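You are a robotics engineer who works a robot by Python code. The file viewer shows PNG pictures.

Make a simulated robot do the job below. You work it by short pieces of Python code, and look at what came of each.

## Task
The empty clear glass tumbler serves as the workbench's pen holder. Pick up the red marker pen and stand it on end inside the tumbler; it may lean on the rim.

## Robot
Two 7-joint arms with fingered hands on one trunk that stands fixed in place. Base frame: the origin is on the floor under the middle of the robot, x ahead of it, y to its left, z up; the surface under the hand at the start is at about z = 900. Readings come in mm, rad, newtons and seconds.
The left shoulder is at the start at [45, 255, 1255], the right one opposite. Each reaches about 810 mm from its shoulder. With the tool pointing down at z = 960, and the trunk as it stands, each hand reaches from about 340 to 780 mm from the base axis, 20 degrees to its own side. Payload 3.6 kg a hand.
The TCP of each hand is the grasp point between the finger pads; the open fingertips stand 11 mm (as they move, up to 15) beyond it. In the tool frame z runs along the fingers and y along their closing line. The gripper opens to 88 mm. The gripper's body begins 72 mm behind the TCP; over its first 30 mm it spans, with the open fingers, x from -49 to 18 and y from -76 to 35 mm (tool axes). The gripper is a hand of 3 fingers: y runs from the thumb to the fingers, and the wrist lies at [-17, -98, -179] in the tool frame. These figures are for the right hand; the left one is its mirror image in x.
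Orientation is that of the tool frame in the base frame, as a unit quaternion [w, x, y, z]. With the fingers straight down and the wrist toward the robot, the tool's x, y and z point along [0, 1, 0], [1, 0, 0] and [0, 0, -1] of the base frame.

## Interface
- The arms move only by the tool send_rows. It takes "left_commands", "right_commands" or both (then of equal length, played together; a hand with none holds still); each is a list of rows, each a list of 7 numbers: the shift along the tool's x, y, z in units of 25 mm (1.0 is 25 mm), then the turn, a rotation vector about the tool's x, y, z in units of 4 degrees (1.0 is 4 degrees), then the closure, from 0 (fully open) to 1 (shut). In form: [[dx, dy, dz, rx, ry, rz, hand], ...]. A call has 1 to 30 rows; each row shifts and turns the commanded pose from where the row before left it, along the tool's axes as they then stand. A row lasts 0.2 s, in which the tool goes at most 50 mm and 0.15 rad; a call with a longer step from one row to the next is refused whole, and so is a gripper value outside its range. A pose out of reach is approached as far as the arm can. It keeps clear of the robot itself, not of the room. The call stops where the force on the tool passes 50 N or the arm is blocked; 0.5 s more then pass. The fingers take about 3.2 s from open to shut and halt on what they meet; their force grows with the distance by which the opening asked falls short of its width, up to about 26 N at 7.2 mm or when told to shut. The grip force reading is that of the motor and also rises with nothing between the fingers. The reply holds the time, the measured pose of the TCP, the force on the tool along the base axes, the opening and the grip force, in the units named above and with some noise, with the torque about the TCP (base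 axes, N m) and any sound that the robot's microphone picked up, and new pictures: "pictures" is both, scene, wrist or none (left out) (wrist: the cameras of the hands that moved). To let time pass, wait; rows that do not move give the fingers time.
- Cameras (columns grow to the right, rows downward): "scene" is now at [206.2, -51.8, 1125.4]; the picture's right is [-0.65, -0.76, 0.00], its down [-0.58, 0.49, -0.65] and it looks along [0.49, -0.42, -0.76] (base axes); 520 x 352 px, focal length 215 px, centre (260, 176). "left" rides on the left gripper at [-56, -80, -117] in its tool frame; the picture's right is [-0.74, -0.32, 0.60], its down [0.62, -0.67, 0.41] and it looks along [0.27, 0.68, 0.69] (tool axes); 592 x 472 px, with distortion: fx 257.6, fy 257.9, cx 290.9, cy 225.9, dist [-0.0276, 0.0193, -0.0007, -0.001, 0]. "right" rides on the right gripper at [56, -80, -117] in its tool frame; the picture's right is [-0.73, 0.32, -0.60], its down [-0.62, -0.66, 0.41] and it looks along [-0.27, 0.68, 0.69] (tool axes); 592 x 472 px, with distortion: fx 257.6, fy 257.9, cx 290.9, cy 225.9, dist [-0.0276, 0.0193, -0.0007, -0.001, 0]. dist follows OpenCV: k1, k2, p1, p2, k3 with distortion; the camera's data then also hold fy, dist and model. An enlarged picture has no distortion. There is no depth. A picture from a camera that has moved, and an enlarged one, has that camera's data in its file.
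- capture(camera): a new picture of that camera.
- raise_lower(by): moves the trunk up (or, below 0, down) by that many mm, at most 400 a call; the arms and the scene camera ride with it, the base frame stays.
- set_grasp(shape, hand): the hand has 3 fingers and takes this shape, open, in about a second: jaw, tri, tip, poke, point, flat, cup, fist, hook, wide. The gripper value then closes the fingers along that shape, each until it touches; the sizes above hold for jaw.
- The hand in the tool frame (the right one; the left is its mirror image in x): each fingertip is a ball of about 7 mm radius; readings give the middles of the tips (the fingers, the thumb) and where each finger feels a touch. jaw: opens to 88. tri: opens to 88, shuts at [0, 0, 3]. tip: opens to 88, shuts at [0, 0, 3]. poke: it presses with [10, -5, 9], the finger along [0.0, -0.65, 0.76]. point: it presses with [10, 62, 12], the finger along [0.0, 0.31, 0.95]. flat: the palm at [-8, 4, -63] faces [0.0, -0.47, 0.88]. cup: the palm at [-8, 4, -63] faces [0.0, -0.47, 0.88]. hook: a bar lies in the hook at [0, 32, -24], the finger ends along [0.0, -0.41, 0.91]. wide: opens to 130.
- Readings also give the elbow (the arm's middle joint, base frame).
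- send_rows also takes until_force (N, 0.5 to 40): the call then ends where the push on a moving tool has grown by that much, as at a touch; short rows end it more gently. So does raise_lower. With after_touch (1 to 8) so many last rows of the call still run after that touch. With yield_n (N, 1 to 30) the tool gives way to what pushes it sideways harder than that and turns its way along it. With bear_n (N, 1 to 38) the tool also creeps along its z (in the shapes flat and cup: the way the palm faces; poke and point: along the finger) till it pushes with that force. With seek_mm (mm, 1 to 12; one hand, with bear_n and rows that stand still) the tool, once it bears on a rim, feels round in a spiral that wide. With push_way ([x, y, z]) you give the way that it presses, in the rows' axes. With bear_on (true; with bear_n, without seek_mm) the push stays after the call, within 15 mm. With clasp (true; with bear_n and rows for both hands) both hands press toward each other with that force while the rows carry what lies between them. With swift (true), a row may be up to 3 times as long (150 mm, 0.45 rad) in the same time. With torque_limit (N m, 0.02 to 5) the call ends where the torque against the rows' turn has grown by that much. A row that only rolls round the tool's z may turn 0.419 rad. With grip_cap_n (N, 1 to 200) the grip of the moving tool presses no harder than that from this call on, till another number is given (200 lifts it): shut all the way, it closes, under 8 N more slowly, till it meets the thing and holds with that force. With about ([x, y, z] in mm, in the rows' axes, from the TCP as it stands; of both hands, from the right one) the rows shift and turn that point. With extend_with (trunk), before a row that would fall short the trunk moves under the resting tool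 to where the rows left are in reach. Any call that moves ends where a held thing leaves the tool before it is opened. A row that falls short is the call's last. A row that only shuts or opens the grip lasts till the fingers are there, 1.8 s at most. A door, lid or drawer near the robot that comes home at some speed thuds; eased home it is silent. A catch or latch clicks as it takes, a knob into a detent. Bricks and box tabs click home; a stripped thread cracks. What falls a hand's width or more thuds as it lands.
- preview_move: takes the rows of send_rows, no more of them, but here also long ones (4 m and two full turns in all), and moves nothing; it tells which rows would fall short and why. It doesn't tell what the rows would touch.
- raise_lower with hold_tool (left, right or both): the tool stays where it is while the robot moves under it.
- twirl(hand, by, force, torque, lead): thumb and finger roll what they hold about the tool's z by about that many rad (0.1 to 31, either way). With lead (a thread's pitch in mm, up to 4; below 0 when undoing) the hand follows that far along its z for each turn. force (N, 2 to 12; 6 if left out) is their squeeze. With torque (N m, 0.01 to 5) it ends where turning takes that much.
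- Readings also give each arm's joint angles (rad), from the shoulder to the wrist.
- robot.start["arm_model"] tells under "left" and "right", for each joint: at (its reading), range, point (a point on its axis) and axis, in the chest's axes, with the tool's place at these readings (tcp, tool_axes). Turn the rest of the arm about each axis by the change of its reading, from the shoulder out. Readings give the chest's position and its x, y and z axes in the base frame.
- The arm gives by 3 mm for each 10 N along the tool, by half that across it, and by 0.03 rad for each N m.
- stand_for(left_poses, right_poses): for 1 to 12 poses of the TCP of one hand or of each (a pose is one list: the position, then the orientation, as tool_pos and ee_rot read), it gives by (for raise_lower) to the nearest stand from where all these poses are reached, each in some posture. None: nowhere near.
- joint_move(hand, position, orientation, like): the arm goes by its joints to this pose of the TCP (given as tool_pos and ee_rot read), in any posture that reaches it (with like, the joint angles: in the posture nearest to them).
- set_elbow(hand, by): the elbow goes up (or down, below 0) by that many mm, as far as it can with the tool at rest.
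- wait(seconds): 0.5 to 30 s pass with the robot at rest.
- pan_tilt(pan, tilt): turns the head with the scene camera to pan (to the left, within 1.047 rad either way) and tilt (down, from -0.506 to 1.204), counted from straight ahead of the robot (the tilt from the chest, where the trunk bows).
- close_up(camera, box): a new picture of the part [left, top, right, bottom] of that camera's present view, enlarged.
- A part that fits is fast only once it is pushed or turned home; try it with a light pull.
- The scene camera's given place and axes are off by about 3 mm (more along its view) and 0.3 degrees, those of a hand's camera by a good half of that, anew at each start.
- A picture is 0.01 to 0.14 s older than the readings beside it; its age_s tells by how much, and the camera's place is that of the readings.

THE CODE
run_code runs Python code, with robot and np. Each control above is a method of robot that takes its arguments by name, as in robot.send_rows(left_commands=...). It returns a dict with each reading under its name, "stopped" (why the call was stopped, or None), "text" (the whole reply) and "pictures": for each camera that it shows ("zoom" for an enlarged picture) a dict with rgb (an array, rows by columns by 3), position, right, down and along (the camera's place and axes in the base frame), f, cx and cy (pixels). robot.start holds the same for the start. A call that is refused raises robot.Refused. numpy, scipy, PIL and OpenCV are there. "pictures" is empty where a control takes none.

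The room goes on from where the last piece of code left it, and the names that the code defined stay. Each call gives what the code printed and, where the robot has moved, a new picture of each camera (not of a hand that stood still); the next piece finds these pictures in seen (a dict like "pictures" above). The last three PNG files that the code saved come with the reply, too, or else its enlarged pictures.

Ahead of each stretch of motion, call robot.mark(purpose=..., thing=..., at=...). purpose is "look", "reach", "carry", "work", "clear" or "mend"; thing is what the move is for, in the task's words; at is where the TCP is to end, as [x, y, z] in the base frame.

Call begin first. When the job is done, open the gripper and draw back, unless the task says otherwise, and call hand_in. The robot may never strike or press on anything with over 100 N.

Request:
begin()

```text
The code runs in /workdir/runs/start0.
t: 0.0
left_tool_pos: [409.4, -61.7, 1227.3]
left_ee_rot: [-0.001, 0.707, 0.707, 0.001]
left_wrist_force: [-0.5, -1.2, -0.2]
left_moment: [0.01, 0.0, -0.01]
left_opening: 87.7
left_gripper_force: 0.0
left_shape: jaw
left_fingertips: [[-10.0, 51.0, 3.1], [9.5, 50.9, 3.5], [-0.2, -50.2, 1.1]]
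left_joint angles: [2.094, 0.065, -1.503, 1.766, -1.745, 1.66, -1.452]
left_elbow: [329.2, 246.6, 1394.9]
right_tool_pos: [405.9, -401.8, 1196.7]
right_ee_rot: [0.0, 0.706, 0.708, 0.0]
right_wrist_force: [-0.6, 0.5, 0.3]
right_moment: [0.0, -0.01, 0.02]
right_opening: 87.8
right_gripper_force: 0.1
right_shape: jaw
right_fingertips: [[9.2, 51.1, 2.9], [-10.4, 51.2, 2.7], [0.4, -51.0, 1.1]]
right_joint angles: [0.291, 1.756, 0.108, 2.175, 1.531, -1.213, 0.658]
right_elbow: [61.6, -560.9, 1321.0]
trunk travel left (down, up): [-397.0, 360.0]
chest position: [28.5, -2.6, 1255.0]
chest axes: [[0.9977, 0.0005, -0.0671], [-0.0004, 1.0, 0.0014], [0.0671, -0.0014, 0.9977]]
head pan, tilt: [-0.705, 0.862]
at 0 s; pictures: scene, right, left
```

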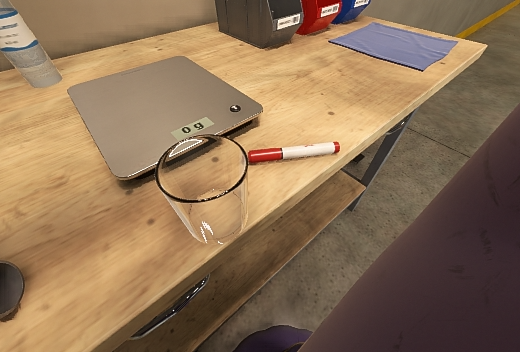

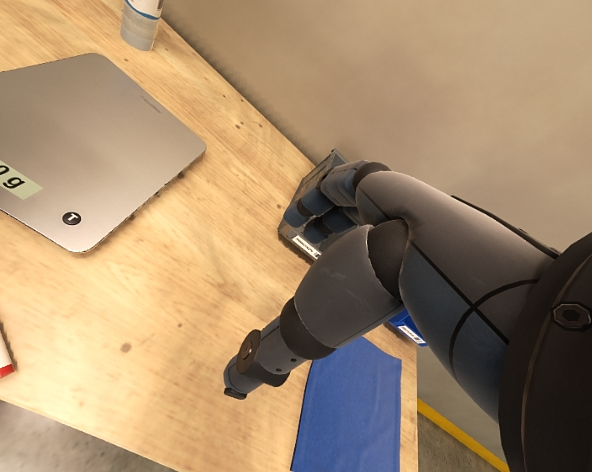

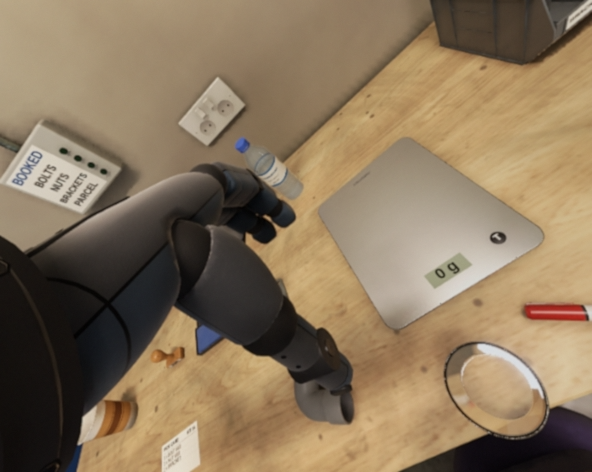

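```python
import json
print(robot.start.keys())
print(robot.start['arm_model'])
for k,p in robot.start['pictures'].items():
    print(k,{a:b for a,b in p.items() if a!='rgb'})
from PIL import Image
z1=robot.close_up(camera='scene',box=[230,110,360,198])
z2=robot.close_up(camera='scene',box=[110,120,300,255])
z3=robot.close_up(camera='left',box=[420,280,592,452])
for z in (z1,z2,z3):
    print(z['text']); p=z['pictures']['zoom']; print({a:b for a,b in p.items() if a!='rgb'},p['rgb'].shape)
```

```text
dict_keys(['stopped', 'text', 't', 'left_tool_pos', 'left_ee_rot', 'left_wrist_force', 'left_moment', 'left_opening', 'left_gripper_force', 'left_shape', 'left_fingertips', 'left_joint angles', 'left_elbow', 'right_tool_pos', 'right_ee_rot', 'right_wrist_force', 'right_moment', 'right_opening', 'right_gripper_force', 'right_shape', 'right_fingertips', 'right_joint angles', 'right_elbow', 'trunk travel left (down, up)', 'chest position', 'chest axes', 'head pan, tilt', 'pictures', 'arm_model'])
{'left': {'at': [2.09474, 0.06458, -1.5029, 1.76697, -1.74463, 1.66068, -1.45281], 'range': [[-1.15192, 2.96706], [-0.40143, 2.56563], [-2.56563, 2.56563], [0.03491, 2.51327], [-2.86234, 2.86234], [-2.00713, 2.00713], [-3.00197, 3.00197]], 'point': [[16.9, 188.4, 0.4], [16.9, 256.4, 0.3], [97.6, 262.5, 47.2], [286.7, 247.7, 159.4], [298.0, 152.8, 173.6], [269.2, -40.9, 172.2], [305.2, -41.0, 130.7]], 'axis': [[-0.0001, -1.0, 0.0014], [-0.5024, 0.0013, 0.8646], [-0.8628, -0.0652, -0.5013], [0.5051, -0.0689, -0.8603], [0.147, 0.9891, 0.0071], [0.7503, -0.1162, 0.6508], [-0.6551, 0.0013, 0.7555]], 'slides': [False, False, False, False, False, False, False], 'tcp': [379.0, -58.0, 0.5], 'tool_axes': [[-0.0003, 1.0, -0.0019], [0.9976, 0.0004, 0.0686], [0.0686, -0.0019, -0.9976]]}, 'right':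 {'at': [0.29112, 1.7558, 0.10786, 2.17451, 1.531, -1.213, 0.65799], 'range': [[-1.15192, 2.96706], [-0.40143, 2.56563], [-2.56563, 2.56563], [0.03491, 2.51327], [-2.86234, 2.86234], [-2.00713, 2.00713], [-3.00197, 3.00197]], 'point': [[16.8, -184.8, 1.0], [16.8, -252.8, 1.1], [11.8, -344.8, 17.7], [27.0, -558.8, 67.8], [113.7, -529.1, 98.7], [268.1, -416.6, 141.7], [304.1, -416.7, 100.1]], 'axis': [[-0.0001, -1.0, 0.0014], [-0.9572, -0.0003, -0.2894], [-0.0533, -0.9827, 0.1775], [-0.3858, 0.1842, 0.904], [0.7886, 0.5745, 0.2194], [0.4632, -0.7896, 0.4025], [0.655, -0.001, -0.7556]], 'slides': [False, False, False, False, False, False, False], 'tcp': [377.9, -400.2, -30.2], 'tool_axes': [[-0.0014, 1.0, -0.0025], [0.9977, 0.0016, 0.0684], [0.0684, -0.0024, -0.9977]]}}
scene {'position': array([ 206.2,  -51.8, 1125.4]), 'right': array([-6.479e-01, -7.617e-01,  5.000e-04]), 'down': array([-0.5798,  0.4927, -0.6489]), 'along': array([ 0.494 , -0.4207, -0.7609]), 'f': 215.4, 'cx': 260.0, 'cy': 176.0, 'age_s': 0.025}
right {'position': array([ 326. , -348.4, 1314.1]), 'right': array([ 0.3201, -0.7342,  0.5989]), 'down': array([-0.6635, -0.625 , -0.4114]), 'along': array([ 0.6763, -0.2656, -0.687 ]), 'f': 257.6, 'cx': 290.9, 'cy': 225.9, 'fy': 257.9, 'dist': array([-0.0276,  0.0193, -0.0007, -0.001 ,  0.    ]), 'model': 'radial', 'age_s': 0.034}
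left {'position': array([ 329.4, -117.3, 1344.8]), 'right': array([-0.3193, -0.7337, -0.5998]), 'down': array([-0.6655,  0.6242, -0.4092]), 'along': array([ 0.6746,  0.2685, -0.6875]), 'f': 257.6, 'cx': 290.9, 'cy': 225.9, 'fy': 257.9, 'dist': array([-0.0276,  0.0193, -0.0007, -0.001 ,  0.    ]), 'model': 'radial', 'age_s': 0.026}
4.00 times; it has an f, cx and cy of its own
{'position': array([ 206.2,  -51.8, 1125.4]), 'right': array([-6.479e-01, -7.617e-01,  5.000e-04]), 'down': array([-0.5798,  0.4927, -0.6489]), 'along': array([ 0.494 , -0.4207, -0.7609]), 'f': 861.7, 'cx': 120.0, 'cy': 264.0, 'age_s': 0.025} (352, 520, 3)
2.61 times; it has an f, cx and cy of its own
{'position': array([ 206.2,  -51.8, 1125.4]), 'right': array([-6.479e-01, -7.617e-01,  5.000e-04]), 'down': array([-0.5798,  0.4927, -0.6489]), 'along': array([ 0.494 , -0.4207, -0.7609]), 'f': 561.7, 'cx': 403.4, 'cy': 146.0, 'age_s': 0.025} (352, 520, 3)
2.74 times; it has an f, cx and cy of its own
{'position': array([ 329.4, -117.3, 1344.8]), 'right': array([-0.3193, -0.7337, -0.5998]), 'down': array([-0.6655,  0.6242, -0.4092]), 'along': array([ 0.6746,  0.2685, -0.6875]), 'f': 705.4, 'cx': -261.2, 'cy': -149.1, 'age_s': 0.026} (476, 592, 3)
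at 0 s; pictures: 002_zoom.png, 003_zoom.png, 004_zoom.png
```

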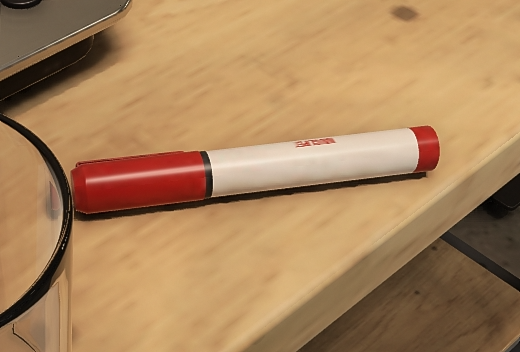

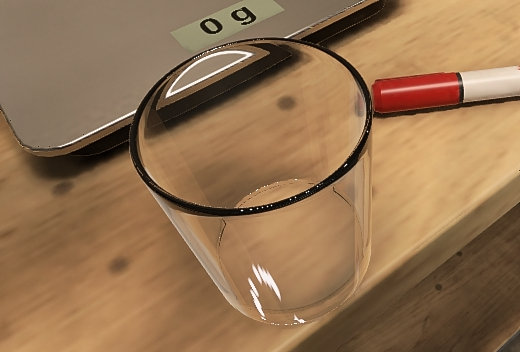

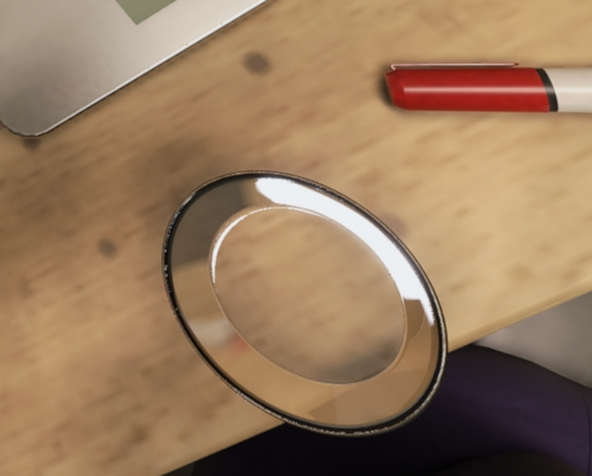

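```python
import cv2
from scipy.spatial.transform import Rotation as Rot
from scipy.optimize import least_squares
def ray(p,u,v):
    if 'dist' in p:
        K=np.array([[p['f'],0,p['cx']],[0,p['fy'],p['cy']],[0,0,1]])
        x,y=cv2.undistortPoints(np.array([[[u,v]]],float),K,np.array(p['dist'])).ravel()
    else:
        x=(u-p['cx'])/p['f']; y=(v-p['cy'])/p['f']
    d=x*np.array(p['right'])+y*np.array(p['down'])+np.array(p['along'])
    return np.array(p['position']),d/np.linalg.norm(d)
def onz(p,u,v,z):
    o,d=ray(p,u,v); return o+d*(z-o[2])/d[2]
def proj(p,P):
    P=np.atleast_2d(P)-np.array(p['position'])
    x=P@p['right']/(P@p['along']); y=P@p['down']/(P@p['along'])
    if 'dist' in p:
        k1,k2,p1,p2,k3=p['dist']; r2=x*x+y*y; f=1+k1*r2+k2*r2*r2+k3*r2**3
        x,y=x*f+2*p1*x*y+p2*(r2+2*x*x), y*f+p1*(r2+2*y*y)+2*p2*x*y
        return np.c_[p['cx']+p['f']*x,p['cy']+p['fy']*y]
    return np.c_[p['cx']+p['f']*x,p['cy']+p['f']*y]
def tri(*obs):
    A=np.zeros((3,3));b=np.zeros(3);rs=[]
    for p,u,v in obs:
        o,d=ray(p,u,v);M=np.eye(3)-np.outer(d,d);A+=M;b+=M@o;rs.append((o,M))
    P=np.linalg.solve(A,b)
    return P,[round(float(np.linalg.norm(M@(P-o))),1) for o,M in rs]
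np.set_printoptions(precision=3,suppress=True)
Z1,Z2,Z3=[z['pictures']['zoom'] for z in (z1,z2,z3)]
S,L,R=[robot.start['pictures'][k] for k in('scene','left','right')]
print('knot',tri((Z2,286,103),(Z3,257,62)))
print('knot2',tri((Z2,118,264),(Z3,107,246)))
print('knot3',tri((Z1,404,13),(R,126,347)))
print('T',tri((S,235.5,108.5),(L,498,238),(R,71,218)))
print('ring',tri((Z1,207,173),(Z3,549,89)))
print('capend',tri((Z1,76,189),(Z3,391,88)))
for z in (900,905,910,915):
    print(z,onz(Z1,76,189,z),onz(Z1,207,173,z),onz(Z1,434,148,z),onz(Z3,391,88,z),onz(Z3,549,89,z))
rim2=[(131,143),(139,108),(165,73),(205,49),(265,38),(315,46),(352,69),(371,105),(362,146),(332,180),(285,203),(225,213),(180,205),(147,181)]
rim3=[(166,252),(178,210),(205,183),(248,173),(300,180),(355,205),(400,248),(432,298),(444,350),(432,398),(400,425),(360,433),(300,423),(245,395),(200,350),(175,300)]
def res(x):
    r=[]
    for p,pts in((Z2,rim2),(Z3,rim3)):
        for u,v in pts:
            P=onz(p,u,v,x[2]); r.append(np.hypot(*(P[:2]-x[:2]))-x[3])
    return r
s=least_squares(res,[330,-90,1000,40]);print(s.x,np.round(s.fun,1))
z4=robot.close_up(camera='right',box=[0,280,150,430])
z5=robot.close_up(camera='scene',box=[140,170,270,258])
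```

```text
knot (array([ 414.665, -145.673,  904.768]), [1.2, 1.2])
knot2 (array([377.458, -34.142, 906.531]), [0.6, 0.6])
knot3 (array([ 380.211, -375.558,  899.248]), [3.9, 3.9])
T (array([ 463.111, -221.88 ,  931.005]), [3.0, 1.5, 2.7])
ring (array([ 353.771, -219.255,  915.858]), [1.3, 1.3])
capend (array([ 378.216, -179.065,  915.211]), [0.6, 0.6])
900 [ 390.996 -187.687  900.   ] [ 365.67  -230.745  900.   ] [ 318.658 -307.735  900.   ] [ 379.597 -181.801  900.   ] [ 353.844 -224.059  900.   ]
905 [ 386.897 -184.672  905.   ] [ 362.132 -226.776  905.   ] [ 316.163 -302.058  905.   ] [ 379.033 -181.076  905.   ] [ 353.569 -222.859  905.   ]
910 [ 382.798 -181.658  910.   ] [ 358.595 -222.806  910.   ] [ 313.669 -296.381  910.   ] [ 378.468 -180.351  910.   ] [ 353.294 -221.659  910.   ]
915 [ 378.698 -178.644  915.   ] [ 355.057 -218.837  915.   ] [ 311.174 -290.703  915.   ] [ 377.904 -179.626  915.   ] [ 353.019 -220.459  915.   ]
[331.555 -95.972 995.95   37.887] [-0.5 -0.5  0.6  1.  -0.1 -1.  -1.3 -0.5 -0.2  0.1 -0.3  0.1  0.2 -0.4
 -0.3  0.4  1.   0.4  0.1  0.3 -0.5 -0.1  0.4  1.   1.   0.5 -0.   0.1
 -0.3 -1.1]
at 0 s; pictures: 005_zoom.png, 006_zoom.png
```

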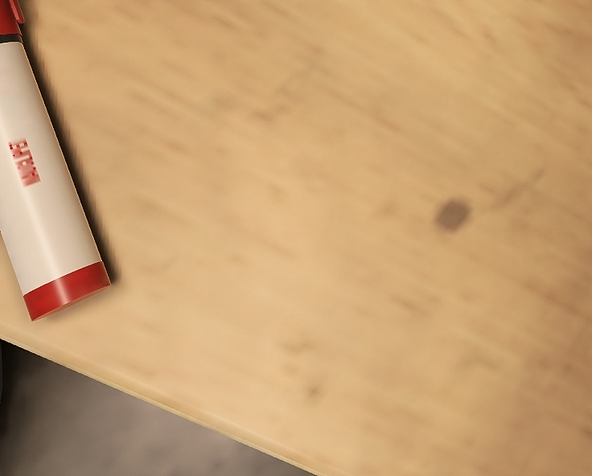

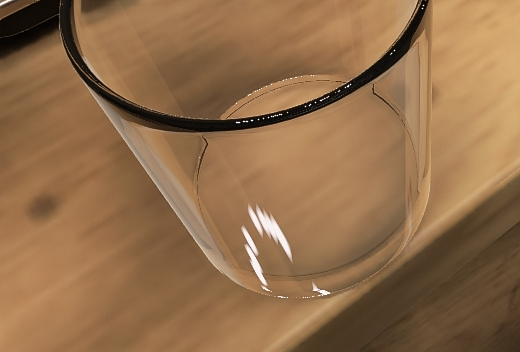

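```python
Z4,Z5=[z['pictures']['zoom'] for z in (z4,z5)]
print('tail',tri((Z1,434,148),(Z4,71,302)))
print('knot3',tri((Z1,404,13),(Z4,453,214)))
print('label',tri((Z1,314,142),(Z4,23,162)))
for z in (910,913,916): print(z,onz(Z4,71,302,z),onz(Z4,32,321,z),onz(Z4,110,284,z),onz(Z4,21,40,z))
base=[(215,262),(240,285),(285,298),(335,293),(385,266),(418,222),(430,185)]
for z in (900,903,906):
    pts=np.array([onz(Z5,u,v,z) for u,v in base])
    print(z,np.hypot(pts[:,0]-331.5,pts[:,1]+96))
ib=[(212,262),(225,225),(270,207),(330,222),(380,265),(405,320),(392,365),(345,384),(285,368),(235,322)]
for z in (905,912,918):
    pts=np.array([onz(Z3,u,v,z) for u,v in ib])
    s=least_squares(lambda x:np.hypot(pts[:,0]-x[0],pts[:,1]-x[1])-x[2],[331,-96,30]);print(z,s.x)
print('edge',onz(Z1,250,345,904),onz(Z1,515,135,904),onz(Z3,450,350,904),onz(Z4,10,343,904))
print('scale',onz(L,395,329,925),onz(L,544,238,925),onz(L,408,137,925),onz(L,319,210,925))
def q2R(q): return Rot.from_quat([q[1],q[2],q[3],q[0]])
def R2q(r):
    q=r.as_quat(); return [float(q[3]),float(q[0]),float(q[1]),float(q[2])]
def frame(x,z):
    x=np.array(x,float);x/=np.linalg.norm(x);z=np.array(z,float);z-=x*(x@z);z/=np.linalg.norm(z)
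    return Rot.from_matrix(np.c_[x,np.cross(z,x),z])
def rows_from(p0,r0,poses,grips):
    rows=[];p=np.array(p0,float);r=r0
    for (pn,rn),g in zip(poses,grips):
        d=r.inv().apply(np.array(pn)-p)/25; w=np.degrees((r.inv()*rn).as_rotvec())/4
        rows.append([*map(float,d),*map(float,w),float(g)]);p=np.array(pn,float);r=rn
    return rows
ax=np.array([0.513,0.858,0])
Rg=frame(ax,[0,0,-1]);Pg=np.array([367,-198.5,916.])
p0=np.array(robot.start['right_tool_pos']);r0=q2R(robot.start['right_ee_rot'])
def fin(az,tilt):
    h=np.array([np.cos(np.radians(az)),np.sin(np.radians(az)),0]);t=np.radians(tilt)
    return frame(np.array([0,0,1])*np.cos(t)+h*np.sin(t),h),h
for az in (70,90,110):
    Rf,h=fin(az,18)
    Pf=np.array([331.5,-96,1020])+h*20
    rows=rows_from(p0,r0,[(Pg+[0,0,70],Rg),(Pg,Rg),(Pg+[0,0,60],Rg),(Pf+[0,0,110],Rf),(Pf,Rf)],[0.4]*5)
    print(az,robot.preview_move(right_commands=rows)['text'])
    print(robot.stand_for(right_poses=[[*Pg,*R2q(Rg)],[*(Pg+[0,0,70]),*R2q(Rg)],[*(Pf+[0,0,110]),*R2q(Rf)],[*Pf,*R2q(Rf)]])['text'])
```

```text
tail (array([ 311.387, -299.018,  908.754]), [3.1, 3.1])
knot3 (array([ 380.112, -375.724,  899.174]), [4.1, 4.1])
label (array([ 336.439, -259.592,  916.834]), [4.1, 4.1])
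910 [ 308.551 -300.419  910.   ] [ 301.301 -296.432  910.   ] [ 315.95  -304.817  910.   ] [ 359.949 -230.644  910.   ]
913 [ 308.68  -300.775  913.   ] [ 301.484 -296.818  913.   ] [ 316.024 -305.141  913.   ] [ 359.697 -231.518  913.   ]
916 [ 308.81  -301.131  916.   ] [ 301.668 -297.204  916.   ] [ 316.099 -305.464  916.   ] [ 359.445 -232.392  916.   ]
900 [32.222 31.248 29.704 29.059 29.265 30.548 33.245]
903 [32.296 31.856 30.84  30.436 30.478 31.154 33.204]
906 [32.46  32.528 32.002 31.813 31.709 31.828 33.254]
905 [331.013 -95.094  32.682]
912 [330.987 -95.448  32.162]
918 [330.965 -95.751  31.716]
edge [ 298.269 -183.618  904.   ] [ 300.897 -333.291  904.   ] [ 296.462 -125.545  904.   ] [ 294.754 -295.799  904.   ]
scale [434.972 -32.727 925.   ] [ 434.152 -256.028  925.   ] [ 717.904 -262.834  925.   ] [722.118 -30.823 925.   ]
70 right hand would fall short: row 1, 2, 3, 4, 5 (row 1: joint 4 at its end (1 is at the shoulder); short by 134.0 mm and 0.244 rad; another posture of the arm reaches the last pose; with extend_with the robot looks for a place from which the rows are in reach)
right fingertips at the last pose, as now bent (base frame): [[387.0, -90.0, 1030.0], [385.0, -96.0, 1011.0], [290.0, -60.0, 1021.0]]
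by: 100.0
90 right hand would fall short: row 1, 2, 3, 4, 5 (row 1: joint 4 at its end (1 is at the shoulder); short by 134.0 mm and 0.244 rad; another posture of the arm reaches the last pose; with extend_with the robot looks for a place from which the rows are in reach)
right fingertips at the last pose, as now bent (base frame): [[381.0, -71.0, 1030.0], [381.0, -77.0, 1011.0], [279.0, -76.0, 1021.0]]
by: 100.0
110 right hand would fall short: row 1, 2, 3, 4, 5 (row 1: joint 4 at its end (1 is at the shoulder); short by 134.0 mm and 0.244 rad; another posture of the arm reaches the last pose; with extend_with the robot looks for a place from which the rows are in reach)
right fingertips at the last pose, as now bent (base frame): [[369.0, -55.0, 1030.0], [372.0, -61.0, 1011.0], [275.0, -94.0, 1021.0]]
by: 0.0
at 0 s; pictures: scene
```

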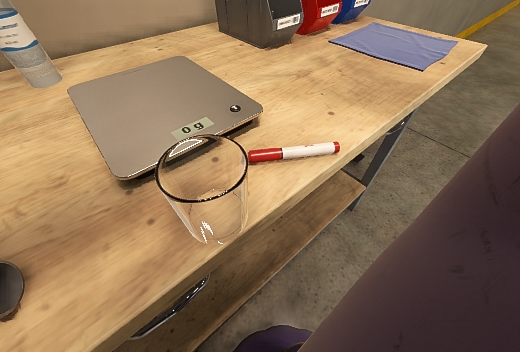

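```python
AM=robot.start['arm_model']
C0=np.array(robot.start['chest position']);CA=np.array(robot.start['chest axes']).T
def fk(q,side='right',dz=0):
    m=AM[side];Rr=np.eye(3);t=np.zeros(3);pts=[]
    for i in range(7):
        p=np.array(m['point'][i]);a=np.array(m['axis'][i]);a/=np.linalg.norm(a)
        pts.append(Rr@p+t)
        Ri=Rot.from_rotvec(a*(q[i]-m['at'][i])).as_matrix()
        t=t+Rr@(p-Ri@p);Rr=Rr@Ri
    c=C0+[0,0,dz]
    return c+CA@(Rr@np.array(m['tcp'])+t),Rot.from_matrix(CA@Rr@np.array(m['tool_axes']).T),[c+CA@p for p in pts]
def ik(P,Rt,q0,side='right',dz=0,w=1.0):
    lo,hi=np.array(AM[side]['range']).T
    def f(q):
        p,r,_=fk(q,side,dz);return np.r_[p-P,300*(r*Rt.inv()).as_rotvec(),w*(q-q0)]
    s=least_squares(f,np.clip(q0,lo+1e-3,hi-1e-3),bounds=(lo,hi));return s.x,np.linalg.norm(s.fun[:6])
from scipy.spatial.transform import Slerp
def interp(a,b,n):
    sl=Slerp([0,1],Rot.concatenate([a[1],b[1]]))
    return [(np.array(a[0])+(np.array(b[0])-a[0])*t,sl(t)) for t in np.arange(1,n+1)/n]
q=np.array(robot.start['right_joint angles']);print(fk(q)[0],fk(q)[2])
for dz in (0,100,200):
    q=np.array(robot.start['right_joint angles'])
    Rf,h=fin(100,18);Pf=np.array([331.5,-96,1020])+h*20
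    way=[(p0+[0,0,dz],r0),(Pg+[0,0,70],Rg),(Pg,Rg),(Pg+[0,0,60],Rg),(Pf+[0,0,110],Rf),(Pf,Rf)]
    print('dz',dz)
    for a,b in zip(way,way[1:]):
        for P,Rt in interp(a,b,3):
            q,e=ik(P,Rt,q,dz=dz);pts=fk(q,dz=dz)[2]
            print(P.round(),q.round(2),round(e,1),'el',pts[3].round(),'wr',pts[5].round())
```

```text
[ 403.58  -402.45  1198.932] [array([  45.402, -187.393, 1254.612]), array([  45.436, -255.393, 1254.616]), array([  41.596, -347.415, 1271.403]), array([  60.204, -561.469, 1320.112]), array([ 148.755, -531.721, 1345.148]), array([ 305.593, -419.124, 1377.794]), array([ 338.716, -419.149, 1333.872])]
dz 0
[ 393. -334. 1126.] [-0.18  1.96  0.3   2.43  1.2  -1.09  1.35] 0.0 el [ 103. -541. 1371.] wr [ 294. -333. 1305.]
[ 380. -266. 1056.] [-0.71  2.29  0.59  2.51  0.94 -1.22  2.07] 3.5 el [ 215. -480. 1392.] wr [ 286. -247. 1235.]
[ 367. -198.  986.] [-1.15  2.57  0.82  2.45  0.9  -1.49  2.51] 6.8 el [ 309. -407. 1331.] wr [ 276. -170. 1169.]
[ 367. -198.  963.] [-1.15  2.57  0.74  2.43  0.83 -1.42  2.53] 18.3 el [ 308. -409. 1329.] wr [ 278. -181. 1153.]
[ 367. -198.  939.] [-1.15  2.57  0.67  2.41  0.77 -1.35  2.56] 30.8 el [ 308. -410. 1327.] wr [ 280. -192. 1139.]
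[ 367. -198.  916.] [-1.15  2.57  0.61  2.39  0.72 -1.28  2.58] 44.2 el [ 308. -411. 1326.] wr [ 283. -204. 1126.]
[ 367. -198.  936.] [-1.15  2.57  0.66  2.41  0.77 -1.34  2.56] 32.6 el [ 308. -410. 1327.] wr [ 281. -194. 1137.]
[ 367. -198.  956.] [-1.15  2.57  0.72  2.43  0.82 -1.4   2.54] 21.8 el [ 308. -409. 1329.] wr [ 279. -184. 1149.]
[ 367. -198.  976.] [-1.15  2.57  0.79  2.44  0.87 -1.46  2.52] 11.6 el [ 309. -408. 1330.] wr [ 277. -174. 1162.]
[ 354. -158. 1027.] [-1.15  2.29  0.9   2.51  0.68 -1.12  2.39] 22.5 el [ 261. -475. 1315.] wr [ 275. -213. 1192.]
[ 341. -117. 1079.] [-1.15  2.05  0.87  2.51  0.43 -0.58  2.4 ] 27.8 el [ 206. -522. 1294.] wr [ 278. -262. 1189.]
[ 328.  -76. 1130.] [-1.15  1.99  0.89  2.51 -0.19 -0.23  3.  ] 26.9 el [ 190. -531. 1288.] wr [ 279. -273. 1193.]
[ 328.  -76. 1093.] [-1.15  2.    0.82  2.51 -0.25 -0.25  3.  ] 43.4 el [ 191. -531. 1287.] wr [ 273. -276. 1177.]
[ 328.  -76. 1057.] [-1.15  2.01  0.74  2.51 -0.3  -0.28  3.  ] 62.6 el [ 193. -530. 1286.] wr [ 268. -279. 1162.]
[ 328.  -76. 1020.] [-1.15  2.02  0.67  2.51 -0.36 -0.31  3.  ] 83.5 el [ 195. -529. 1285.] wr [ 261. -283. 1148.]
dz 100
[ 393. -334. 1193.] [-0.3   1.93  0.31  2.44  1.06 -1.07  1.42] 0.0 el [ 114. -544. 1455.] wr [ 294. -333. 1372.]
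[ 380. -266. 1090.] [-0.99  2.3   0.58  2.48  0.67 -1.26  2.2 ] 0.0 el [ 249. -477. 1442.] wr [ 282. -248. 1268.]
[ 367. -198.  986.] [-1.15  2.57  0.53  2.36  0.66 -1.2   2.6 ] 62.8 el [ 307. -413. 1425.] wr [ 286. -218. 1212.]
[ 367. -198.  963.] [-1.15  2.57  0.48  2.34  0.61 -1.14  2.62] 78.2 el [ 307. -414. 1424.] wr [ 288. -229. 1202.]
[ 367. -198.  939.] [-1.15  2.57  0.43  2.32  0.58 -1.08  2.63] 94.3 el [ 306. -415. 1423.] wr [ 291. -239. 1194.]
[ 367. -198.  916.] [-1.15  2.57  0.39  2.3   0.54 -1.03  2.65] 111.1 el [ 306. -416. 1422.] wr [ 293. -249. 1186.]
[ 367. -198.  936.] [-1.15  2.57  0.43  2.32  0.57 -1.08  2.64] 96.7 el [ 306. -415. 1423.] wr [ 291. -240. 1193.]
[ 367. -198.  956.] [-1.15  2.57  0.46  2.34  0.6  -1.12  2.62] 82.7 el [ 307. -414. 1423.] wr [ 289. -232. 1199.]
[ 367. -198.  976.] [-1.15  2.57  0.51  2.35  0.64 -1.17  2.61] 69.3 el [ 307. -413. 1424.] wr [ 287. -223. 1207.]
[ 354. -158. 1027.] [-1.15  2.57  0.45  2.45  0.18 -1.02  2.92] 17.1 el [ 306. -415. 1423.] wr [ 257. -229. 1206.]
[ 341. -117. 1079.] [-1.15  2.28  0.48  2.49 -0.26 -0.71  3.  ] 21.6 el [ 255. -483. 1405.] wr [ 252. -263. 1216.]
[ 328.  -76. 1130.] [-1.15  2.01  0.69  2.51 -0.34 -0.3   3.  ] 77.7 el [ 194. -529. 1386.] wr [ 263. -282. 1252.]
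[ 328.  -76. 1093.] [-1.15  2.02  0.62  2.51 -0.4  -0.33  3.  ] 99.5 el [ 196. -529. 1385.] wr [ 256. -286. 1239.]
[ 328.  -76. 1057.] [-1.15  2.04  0.56  2.5  -0.43 -0.34  3.  ] 122.5 el [ 199. -527. 1385.] wr [ 254. -291. 1228.]
[ 328.  -76. 1020.] [-1.15  2.05  0.51  2.47 -0.46 -0.34  3.  ] 146.4 el [ 201. -526. 1385.] wr [ 253. -296. 1217.]
dz 200
[ 393. -334. 1260.] [ 0.45  1.22 -0.32  2.44  0.84 -1.57  1.06] 0.0 el [ 114. -545. 1358.] wr [ 294. -333. 1439.]
[ 380. -266. 1123.] [ 0.31  0.87 -0.7   2.36  0.2  -1.66  1.28] 0.0 el [ 119. -481. 1250.] wr [ 283. -248. 1302.]
[ 367. -198.  986.] [ 0.22  0.55 -0.94  1.97 -0.2  -1.57  1.52] 0.0 el [ 106. -397. 1182.] wr [ 274. -163. 1165.]
[ 367. -198.  963.] [ 0.21  0.53 -0.95  1.89 -0.22 -1.51  1.55] 0.0 el [ 103. -393. 1179.] wr [ 274. -163. 1142.]
[ 367. -198.  939.] [ 0.21  0.51 -0.97  1.81 -0.25 -1.44  1.58] 0.0 el [ 102. -388. 1176.] wr [ 274. -163. 1118.]
[ 367. -198.  916.] [ 0.2   0.49 -0.98  1.72 -0.27 -1.37  1.61] 0.0 el [ 101. -381. 1173.] wr [ 274. -163. 1095.]
[ 367. -198.  936.] [ 0.2   0.51 -0.97  1.8  -0.25 -1.43  1.58] 0.0 el [ 101. -387. 1176.] wr [ 274. -163. 1115.]
[ 367. -198.  956.] [ 0.21  0.53 -0.96  1.87 -0.23 -1.49  1.56] 0.0 el [ 103. -392. 1178.] wr [ 274. -163. 1135.]
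[ 367. -198.  976.] [ 0.22  0.54 -0.94  1.94 -0.21 -1.54  1.53] 0.0 el [ 105. -396. 1181.] wr [ 274. -163. 1155.]
[ 354. -158. 1027.] [ 0.14  0.75 -0.86  2.16  0.03 -1.13  1.57] 0.0 el [  82. -451. 1213.] wr [ 250. -216. 1194.]
[ 341. -117. 1079.] [ 0.13  0.9  -0.86  2.18  0.27 -0.58  1.58] 0.0 el [  78. -487. 1246.] wr [ 247. -257. 1195.]
[ 328.  -76. 1130.] [-0.03  0.75 -0.62  2.06  1.52 -0.35  0.33] 0.0 el [  47. -455. 1213.] wr [ 262. -266. 1169.]
[ 328.  -76. 1093.] [-0.08  0.65 -0.57  1.94  1.69 -0.42  0.06] 0.0 el [  33. -431. 1196.] wr [ 262. -266. 1133.]
[ 328.  -76. 1057.] [-0.11  0.55 -0.51  1.8   1.8  -0.5  -0.16] 0.0 el [  23. -406. 1181.] wr [ 262. -266. 1096.]
[ 328.  -76. 1020.] [-0.12  0.45 -0.47  1.65  1.88 -0.58 -0.34] 0.0 el [  20. -380. 1168.] wr [ 262. -266. 1059.]
at 0 s; pictures: none, as the robot has not moved
```

```python
Z6=robot.close_up(camera='scene',box=[235,125,322,184])['pictures']['zoom']
for dz in (120,160):
    q=np.array([0.22,0.55,-0.94,1.97,-0.2,-1.57,1.52])
    Rf,h=fin(90,18);Pf=np.array([331.5,-96,1020])+h*20
    way=[(Pg+[0,0,140],Rg),(Pg+[0,0,139],Rg),(Pg,Rg),(Pg+[0,0,60],Rg),(Pf+[0,0,110],Rf),(Pf,Rf)]
    print('dz',dz)
    for a,b in zip(way,way[1:]):
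        for P,Rt in interp(a,b,2):
            q,e=ik(P,Rt,q,dz=dz);pts=fk(q,dz=dz)[2]
            print(P.round(),q.round(2),round(e,1),'el',pts[3].round(),'wr',pts[5].round())
robot.mark(purpose='reach',thing='red marker pen',at=[float(v) for v in p0])
r=robot.raise_lower(by=160,hold_tool='right');print(r['text'])
```

```text
dz 120
[ 367. -198. 1056.] [ 0.22  0.38 -0.64  2.36 -0.22 -2.01  1.09] 0.0 el [ 116. -354. 1086.] wr [ 274. -163. 1234.]
[ 367. -198. 1055.] [ 0.22  0.38 -0.64  2.36 -0.22 -2.01  1.09] 0.0 el [ 116. -354. 1086.] wr [ 274. -163. 1234.]
[ 367. -198.  986.] [ 0.11  0.41 -0.67  2.2  -0.27 -1.77  1.2 ] 0.0 el [  83. -364. 1083.] wr [ 274. -163. 1164.]
[ 367. -198.  916.] [ 0.06  0.41 -0.71  2.   -0.31 -1.55  1.3 ] 0.0 el [  66. -363. 1081.] wr [ 274. -163. 1095.]
[ 367. -198.  946.] [ 0.08  0.42 -0.69  2.09 -0.29 -1.64  1.26] 0.0 el [  72. -365. 1082.] wr [ 274. -163. 1125.]
[ 367. -198.  976.] [ 0.11  0.42 -0.68  2.18 -0.27 -1.74  1.21] 0.0 el [  80. -365. 1083.] wr [ 274. -163. 1155.]
[ 349. -137. 1053.] [-0.09  0.56 -0.44  2.44  0.22 -1.23  1.27] 0.0 el [  30. -411. 1103.] wr [ 235. -229. 1196.]
[ 332.  -76. 1130.] [-0.11  0.73 -0.48  2.38  0.69 -0.47  1.23] 0.0 el [  29. -453. 1132.] wr [ 234. -251. 1169.]
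[ 332.  -76. 1075.] [-0.1   0.75 -0.61  2.21  0.71 -0.28  1.14] 0.0 el [  31. -457. 1135.] wr [ 234. -251. 1114.]
[ 332.  -76. 1020.] [-0.02  0.77 -0.78  2.03  0.72 -0.08  1.11] 0.0 el [  46. -458. 1136.] wr [ 234. -251. 1059.]
dz 160
[ 367. -198. 1056.] [ 0.33  0.56 -0.86  2.27 -0.08 -1.91  1.4 ] 0.0 el [ 135. -403. 1153.] wr [ 274. -163. 1234.]
[ 367. -198. 1055.] [ 0.32  0.56 -0.86  2.27 -0.08 -1.9   1.4 ] 0.0 el [ 135. -403. 1153.] wr [ 274. -163. 1234.]
[ 367. -198.  986.] [ 0.25  0.57 -0.92  2.09 -0.16 -1.69  1.48] 0.0 el [ 114. -403. 1147.] wr [ 274. -163. 1164.]
[ 367. -198.  916.] [ 0.21  0.53 -0.96  1.87 -0.23 -1.49  1.56] 0.0 el [ 104. -392. 1139.] wr [ 274. -163. 1095.]
[ 367. -198.  946.] [ 0.23  0.55 -0.94  1.97 -0.2  -1.57  1.53] 0.0 el [ 107. -398. 1143.] wr [ 274. -163. 1125.]
[ 367. -198.  976.] [ 0.25  0.56 -0.92  2.06 -0.17 -1.66  1.49] 0.0 el [ 112. -402. 1146.] wr [ 274. -163. 1155.]
[ 349. -137. 1053.] [ 0.09  0.81 -0.77  2.33  0.09 -1.03  1.64] 0.0 el [  71. -467. 1185.] wr [ 235. -229. 1196.]
[ 332.  -76. 1130.] [ 0.04  0.88 -0.77  2.26  0.24 -0.25  1.72] 0.0 el [  61. -482. 1199.] wr [ 234. -251. 1169.]
[ 332.  -76. 1075.] [ 0.02  0.82 -0.82  2.08  0.2  -0.1   1.68] 0.0 el [  55. -468. 1185.] wr [ 234. -251. 1114.]
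[ 332.  -76. 1020.] [ 0.03  0.75 -0.87  1.88  0.17  0.05  1.65] 0.0 el [  55. -451. 1170.] wr [ 234. -251. 1059.]
t: 2.9
left_tool_pos: [408.7, -62.1, 1387.9]
left_ee_rot: [-0.001, 0.707, 0.707, 0.001]
left_wrist_force: [1.2, 0.4, 0.3]
left_moment: [0.02, 0.0, -0.02]
left_opening: 87.7
left_gripper_force: 0.0
left_shape: jaw
left_fingertips: [[-10.0, 51.0, 3.1], [9.5, 50.9, 3.5], [-0.2, -50.2, 1.1]]
left_joint angles: [2.044, 0.066, -1.538, 1.705, -1.751, 1.616, -1.51]
left_elbow: [303.5, 245.7, 1555.6]
right_tool_pos: [405.8, -402.6, 1195.7]
right_ee_rot: [-0.001, 0.706, 0.708, 0.0]
right_wrist_force: [-0.9, -0.5, 0.0]
right_moment: [-0.01, 0.01, -0.01]
right_opening: 87.8
right_gripper_force: 0.0
right_shape: jaw
right_fingertips: [[9.2, 51.1, 2.9], [-10.4, 51.2, 2.7], [0.4, -51.0, 1.1]]
right_joint angles: [0.084, 1.464, -0.145, 2.189, 1.028, -1.065, 0.735]
right_elbow: [55.4, -564.6, 1380.2]
trunk travel left (down, up): [-557.0, 200.0]
chest position: [7.0, -1.3, 1413.3]
chest axes: [[0.9999, 0.0, -0.0135], [0.0, 1.0, 0.0014], [0.0135, -0.0014, 0.9999]]
head pan, tilt: [-0.705, 0.862]
at 3 s; pictures: scene, left, 014_zoom.png
```

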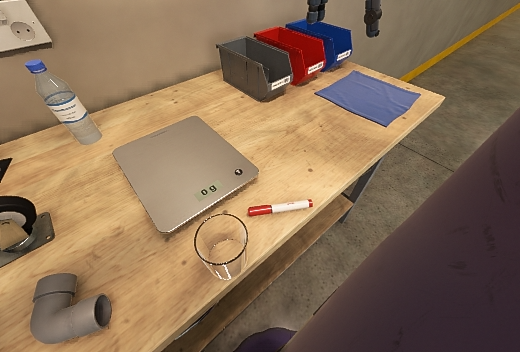

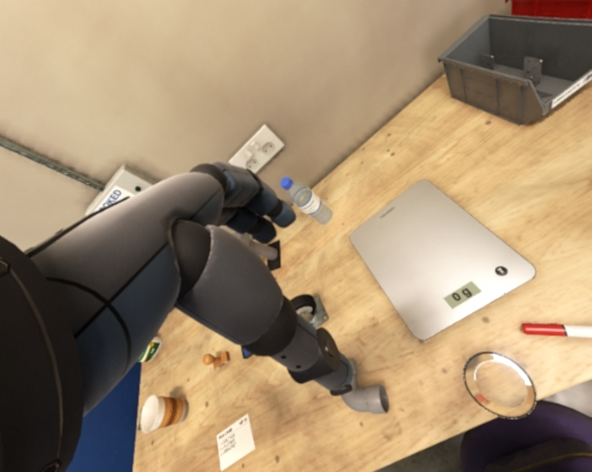

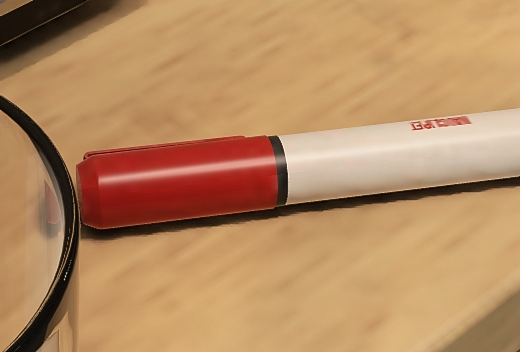

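```python
C0=np.array(r['chest position']);CA=np.array(r['chest axes']).T
p0=np.array(r['right_tool_pos']);r0=q2R(r['right_ee_rot'])
Rf,h=fin(90,18);Pf=np.array([331.5,-96,1020])+h*20
poses=interp((p0,r0),(Pg+[0,0,70],Rg),8)+interp((Pg+[0,0,70],Rg),(Pg,Rg),3)+interp((Pg,Rg),(Pg+[0,0,60],Rg),2)+interp((Pg+[0,0,60],Rg),(Pf+[0,0,110],Rf),12)+interp((Pf+[0,0,110],Rf),(Pf,Rf),4)
print(robot.preview_move(right_commands=rows_from(p0,r0,poses,[0.4]*len(poses)))['text'])
Z7=robot.close_up(camera='scene',box=[237,178,324,237])['pictures']['zoom']
Z8=robot.close_up(camera='scene',box=[160,205,280,286])['pictures']['zoom']
Z9=robot.close_up(camera='left',box=[440,305,592,426])['pictures']['zoom']
for p in (Z7,Z8,Z9): print({a:b for a,b in p.items() if a!='rgb'})
```

```text
every row is in reach
right fingertips at the last pose, as now bent (base frame): [[381.0, -70.0, 1030.0], [381.0, -77.0, 1011.0], [279.0, -75.0, 1021.0]]
{'position': array([ 194.7,  -52.2, 1291.3]), 'right': array([-0.648, -0.761,  0.   ]), 'down': array([-0.579,  0.493, -0.649]), 'along': array([ 0.494, -0.421, -0.761]), 'f': 1285.3, 'cx': 137.7, 'cy': -11.9, 'age_s': 0.023}
{'position': array([ 194.7,  -52.2, 1291.3]), 'right': array([-0.648, -0.761,  0.   ]), 'down': array([-0.579,  0.493, -0.649]), 'along': array([ 0.494, -0.421, -0.761]), 'f': 933.5, 'cx': 433.3, 'cy': -125.2, 'age_s': 0.023}
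{'position': array([ 329.2, -117.8, 1504.8]), 'right': array([-0.32 , -0.734, -0.599]), 'down': array([-0.667,  0.623, -0.408]), 'along': array([ 0.673,  0.269, -0.689]), 'f': 998.6, 'cx': -581.5, 'cy': -307.9, 'age_s': 0.023}
at 3 s; pictures: scene, 018_zoom.png, 019_zoom.png, 020_zoom.png
```

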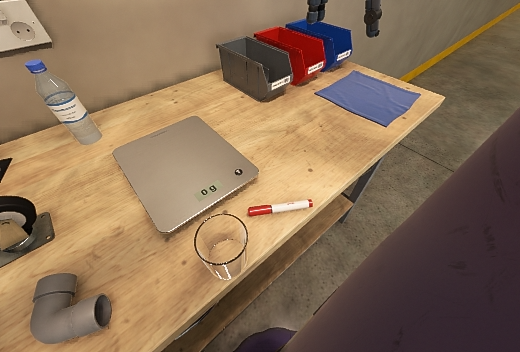

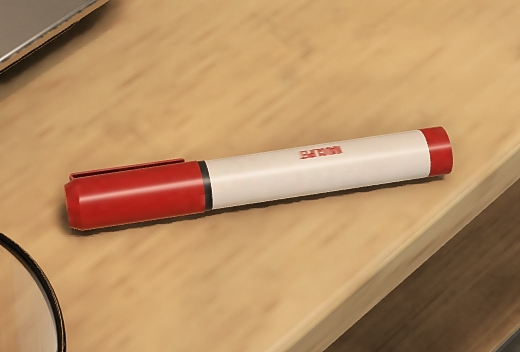

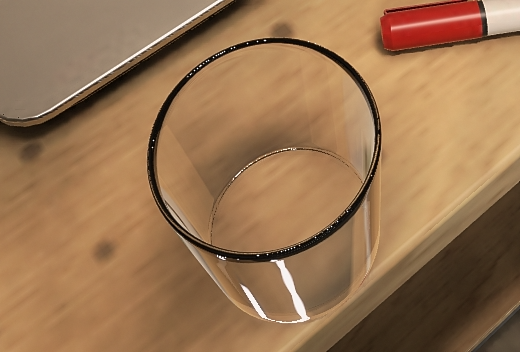

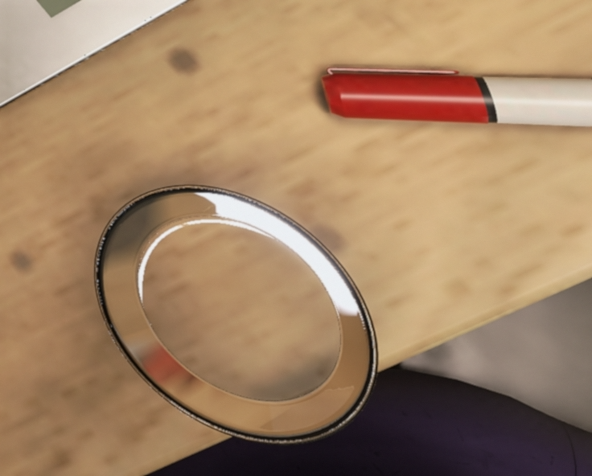

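```python
for z in (910,914):
    print(z,onz(Z7,70,206,z),onz(Z7,205,185,z),onz(Z7,447,150,z),onz(Z9,326,96,z),onz(Z9,489,100,z))
print('knot2',tri((Z8,104,249),(Z9,20,259)),tri((Z8,104,249),(Z2,118,264)))
print('label',tri((Z7,320,153),(Z1,314,142)),tri((Z7,320,153),(Z4,23,162)))
def ease(n): 
    t=np.arange(1,n+1)/n; return t*t*(3-2*t)
def bez(ctrl,t):
    c=[np.array(x,float) for x in ctrl]
    while len(c)>1: c=[a+(b-a)*t for a,b in zip(c,c[1:])]
    return c[0]
Ppre=Pg+[0,0,65]
sl=Slerp([0,1],Rot.concatenate([r0,Rg]))
ts=ease(13)
poses=[(bez([p0,Ppre+[0,0,70],Ppre],t),sl(t)) for t in ts]
rows=rows_from(p0,r0,poses,list(np.linspace(0.04,0.42,13)))
robot.mark(purpose='reach',thing='red marker pen',at=[float(v) for v in Pg])
r=robot.send_rows(right_commands=rows);print(r['text'])
cmd=poses[-1]
```

```text
910 [ 383.053 -182.35   910.   ] [ 359.395 -222.981  910.   ] [ 314.757 -297.536  910.   ] [ 377.176 -179.894  910.   ] [ 352.206 -222.374  910.   ]
914 [ 381.077 -180.984  914.   ] [ 357.667 -221.189  914.   ] [ 313.497 -294.963  914.   ] [ 376.853 -179.476  914.   ] [ 352.052 -221.671  914.   ]
knot2 (array([376.028, -34.987, 914.293]), [0.5, 0.5]) (array([383.22 , -34.484, 898.939]), [0.3, 0.3])
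label (array([ 340.773, -259.242,  915.868]), [0.2, 0.2]) (array([ 336.316, -259.918,  917.445]), [3.9, 3.9])
t: 6.6
left_tool_pos: [409.2, -60.4, 1386.9]
left_ee_rot: [-0.001, 0.707, 0.708, 0.001]
left_wrist_force: [-0.8, 0.3, -1.0]
left_moment: [0.0, -0.01, 0.01]
left_opening: 87.7
left_gripper_force: 0.1
left_shape: jaw
left_fingertips: [[-10.0, 51.0, 3.1], [9.5, 50.9, 3.5], [-0.2, -50.2, 1.1]]
left_joint angles: [2.044, 0.065, -1.539, 1.705, -1.751, 1.616, -1.508]
left_elbow: [303.9, 245.2, 1556.5]
right_tool_pos: [366.6, -198.4, 983.7]
right_ee_rot: [0.0, 0.871, 0.492, -0.001]
right_wrist_force: [0.5, 0.2, 0.4]
right_moment: [0.02, 0.01, 0.02]
right_opening: 51.1
right_gripper_force: 0.1
right_shape: jaw
right_fingertips: [[9.6, 33.4, 3.3], [-10.5, 32.5, 4.1], [-0.4, -33.5, 2.8]]
right_joint angles: [0.171, 0.496, -0.82, 2.037, -0.187, -1.656, 1.382]
right_elbow: [88.3, -385.6, 1137.5]
right joints allow a turn about the tool's z of: [0.873, -4.887]
trunk travel left (down, up): [-557.0, 200.0]
chest position: [7.3, -1.6, 1414.5]
chest axes: [[0.9999, 0.0, -0.0134], [0.0, 1.0, 0.0007], [0.0134, -0.0007, 0.9999]]
head pan, tilt: [-0.705, 0.862]
at 7 s; pictures: scene, right
```

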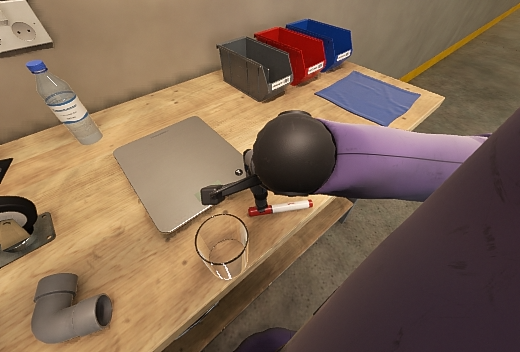

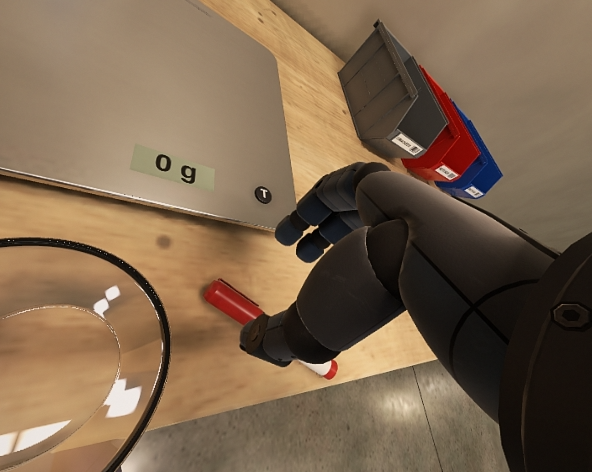

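```python
R2=seen['right']
Z10=robot.close_up(camera='right',box=[140,220,360,396])['pictures']['zoom']
Z11=robot.close_up(camera='scene',box=[185,155,305,236])['pictures']['zoom']
Z12=robot.close_up(camera='right',box=[110,100,310,260])['pictures']['zoom']
for p in (R2,Z10,Z11,Z12): print({a:b for a,b in p.items() if a!='rgb'})
```

```text
{'position': array([ 325. , -109.6, 1101.2]), 'right': array([-0.106, -0.793,  0.6  ]), 'down': array([-0.892, -0.19 , -0.41 ]), 'along': array([ 0.439, -0.579, -0.687]), 'f': 257.6, 'cx': 290.9, 'cy': 225.9, 'fy': 257.9, 'dist': array([-0.028,  0.019, -0.001, -0.001,  0.   ]), 'model': 'radial', 'age_s': 0.027}
{'position': array([ 325. , -109.6, 1101.2]), 'right': array([-0.106, -0.793,  0.6  ]), 'down': array([-0.892, -0.19 , -0.41 ]), 'along': array([ 0.439, -0.579, -0.687]), 'f': 686.5, 'cx': 405.3, 'cy': 16.9, 'age_s': 0.027}
{'position': array([ 194.8,  -51.2, 1292.4]), 'right': array([-0.648, -0.761,  0.001]), 'down': array([-0.579,  0.492, -0.649]), 'along': array([ 0.494, -0.421, -0.76 ]), 'f': 933.5, 'cx': 325.0, 'cy': 91.5, 'age_s': 0.019}
{'position': array([ 325. , -109.6, 1101.2]), 'right': array([-0.106, -0.793,  0.6  ]), 'down': array([-0.892, -0.19 , -0.41 ]), 'along': array([ 0.439, -0.579, -0.687]), 'f': 756.9, 'cx': 535.2, 'cy': 373.4, 'age_s': 0.027}
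at 7 s; pictures: 024_zoom.png, 025_zoom.png, 026_zoom.png
```

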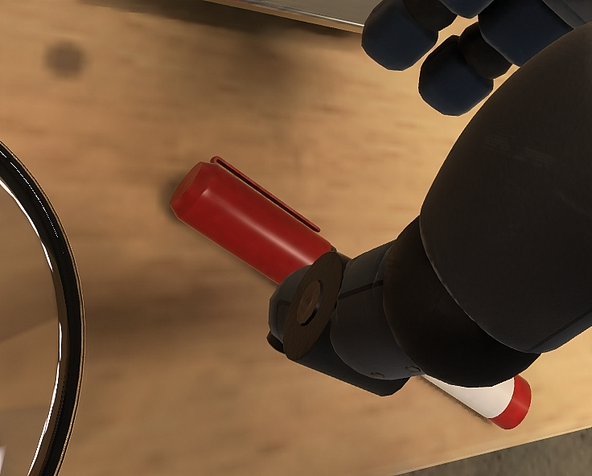

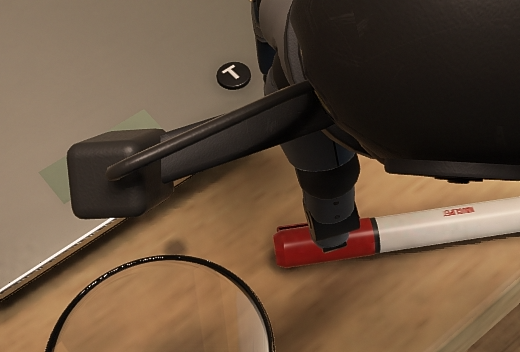

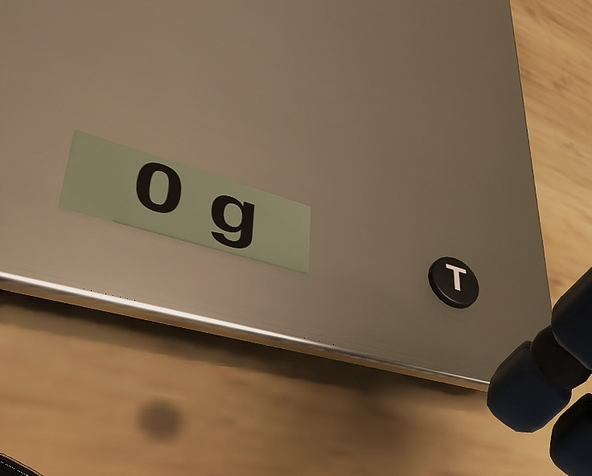

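```python
views={'S0':('s',[S,Z1,Z2,Z5,Z6]),'S1':('s',[Z7,Z8]),'S2':('s',[Z11]),'L0':('l',[L,Z3]),'L1':('l',[Z9]),'R0':('r',[R,Z4]),'R1':('r',[R2,Z10,Z12])}
obs={'k1':[(Z3,257,62),(Z9,182,60),(Z10,64,60),(Z8,281,31)],
'k2':[(Z2,118,264),(Z3,107,246),(Z8,104,249),(Z9,20,259)],
'k3':[(Z1,404,13),(Z4,453,214)],
'T':[(S,235.5,108.5),(L,498,238),(R,71,218),(Z11,233,74),(Z12,455,280)],
'clip':[(Z6,244,138),(Z7,184,160),(Z3,518,65),(Z9,458,72),(Z10,319,229),(Z4,24,22)],
'tail':[(Z1,434,148),(Z7,447,150),(Z4,71,302),(Z10,518,405)],
'cap':[(Z10,187,189),(Z3,391,88),(Z9,326,96),(Z7,70,206)],
'd1':[(Z12,58,207),(Z3,136,25),(Z9,51,16),(Z11,62,203)],
'd2':[(Z12,75,130),(Z11,38,171),(Z2,170,33)],
'd3':[(Z12,311,207),(Z11,146,110)],
'label':[(Z1,314,142),(Z7,320,153),(Z4,23,162),(Z11,458,212)]}
rims=[(Z2,rim2),(Z3,rim3),(Z8,[(151,160),(165,107),(205,62),(275,40),(335,58),(372,103),(377,150),(355,208),(305,246),(250,257),(200,244),(163,208)]),
(Z9,[(98,270),(110,225),(150,194),(195,188),(260,205),(320,248),(360,302),(375,360),(355,412),(290,440),(220,430),(150,385),(110,325)]),
(R2,[(20,241),(70,245),(115,261),(148,290),(165,330),(165,370),(152,410),(130,447)])]
def BA():
    vk=list(views);names=list(obs)
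    vof={id(p):i for i,k in enumerate(vk) for p in views[k][1]}
    nv=len(vk)
    def adj(p,x):
        i=vof[id(p)];c='slr'.index(views[vk[i]][0])
        M=np.c_[p['right'],p['down'],p['along']]
        d=x[6*c:6*c+6];e=x[18+6*i:24+6*i]
        M2=Rot.from_rotvec(e[3:]).as_matrix()@M@Rot.from_rotvec(d[3:]).as_matrix()
        q={k:v for k,v in p.items() if k!='rgb'};q.update(position=p['position']+M@d[:3]+e[:3],right=M2[:,0],down=M2[:,1],along=M2[:,2]);return q
    o=18+6*nv
    sig=np.r_[[2,2,4],[.004]*3,([1.2,1.2,2]+[.0025]*3)*2,([.8]*3+[.002]*3)*nv]
    def f(x):
        rr=[x[:o]/sig]
        for j,n in enumerate(names):
            P=x[o+3*j:o+3*j+3]
            for p,u,v in obs[n]:
                oo,d=ray(adj(p,x),u,v);w=P-oo;rr.append((w-d*(w@d))/0.7)
        c=x[-4:]
        for p,pts in rims:
            q=adj(p,x);rr.append([(np.hypot(*(onz(q,u,v,c[2])[:2]-c[:2]))-c[3])/1.2 for u,v in pts])
        rr.append([(x[o+2]-x[o+5])/.3,(x[o+2]-x[o+8])/.3])
        return np.concatenate(rr)
    x0=np.r_[np.zeros(o),np.concatenate([tri(*obs[n])[0] for n in names]),331.5,-96,996,38]
    s=least_squares(f,x0,x_scale=np.r_[sig,np.ones(len(x0)-o)])
    sd=np.sqrt(np.diag(np.linalg.inv(s.jac.T@s.jac)))
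    print('cost',s.cost,'cams',s.x[:18].reshape(3,6),'views',s.x[18:o].reshape(-1,6))
    out={n:s.x[o+3*j:o+3*j+3] for j,n in enumerate(names)}
    for j,n in enumerate(names):print(n,out[n].round(1),sd[o+3*j:o+3*j+3].round(1))
    print('rim',s.x[-4:],sd[-4:]);return out,s.x
pts,xb=BA()
d=pts['cap']-pts['tail'];print(np.linalg.norm(d),d/np.linalg.norm(d))
Pn=np.array(r['right_tool_pos']);Rn=q2R(r['right_ee_rot'])
print(proj(Z10,Pn+Rn.apply(r['right_fingertips'])))
```

```text
cost 19.275256149297846 cams [[ 2.21   1.784 -3.162 -0.004  0.003 -0.   ]
 [ 0.032 -0.226 -0.926  0.     0.    -0.002]
 [-0.712 -1.594  1.329  0.    -0.002  0.002]] views [[-0.344 -0.211 -0.021 -0.     0.    -0.   ]
 [-0.018  0.143  0.112  0.     0.    -0.   ]
 [-0.095 -0.007 -0.18   0.     0.001  0.   ]
 [-0.203 -0.163  0.221 -0.001  0.     0.001]
 [ 0.165  0.05  -0.087 -0.    -0.001  0.   ]
 [-0.265  0.435  0.121  0.001  0.001  0.   ]
 [ 0.76  -0.246 -0.166  0.001 -0.001 -0.   ]]
k1 [ 414.9 -148.2  899.9] [1.3 1.2 2.1]
k2 [377.5 -33.9 899.9] [1.3 1.2 2.1]
k3 [ 377.3 -374.   900. ] [1.4 1.6 2.1]
T [ 461.9 -222.   932. ] [1.4 1.3 2. ]
clip [ 365.2 -223.3  911.2] [1.2 1.2 2. ]
tail [ 308.8 -297.4  909.8] [1.3 1.4 2. ]
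cap [ 377.6 -181.9  909. ] [1.3 1.3 2.8]
d1 [ 451.3 -115.4  929.5] [1.5 1.1 2.6]
d2 [ 476.3 -115.8  928. ] [2.7 1.2 3. ]
d3 [ 458.9 -168.9  948.1] [12.7  5.8 15.4]
label [ 334.  -258.2  917.4] [1.3 1.3 2. ]
rim [330.638 -97.174 992.32   38.6  ] [1.127 1.048 1.69  0.243]
134.4135419931677 [ 0.512  0.859 -0.006]
[[393.87   21.374]
 [448.265  73.102]
 [318.15  290.126]]
at 7 s; pictures: none, as the robot has not moved
```

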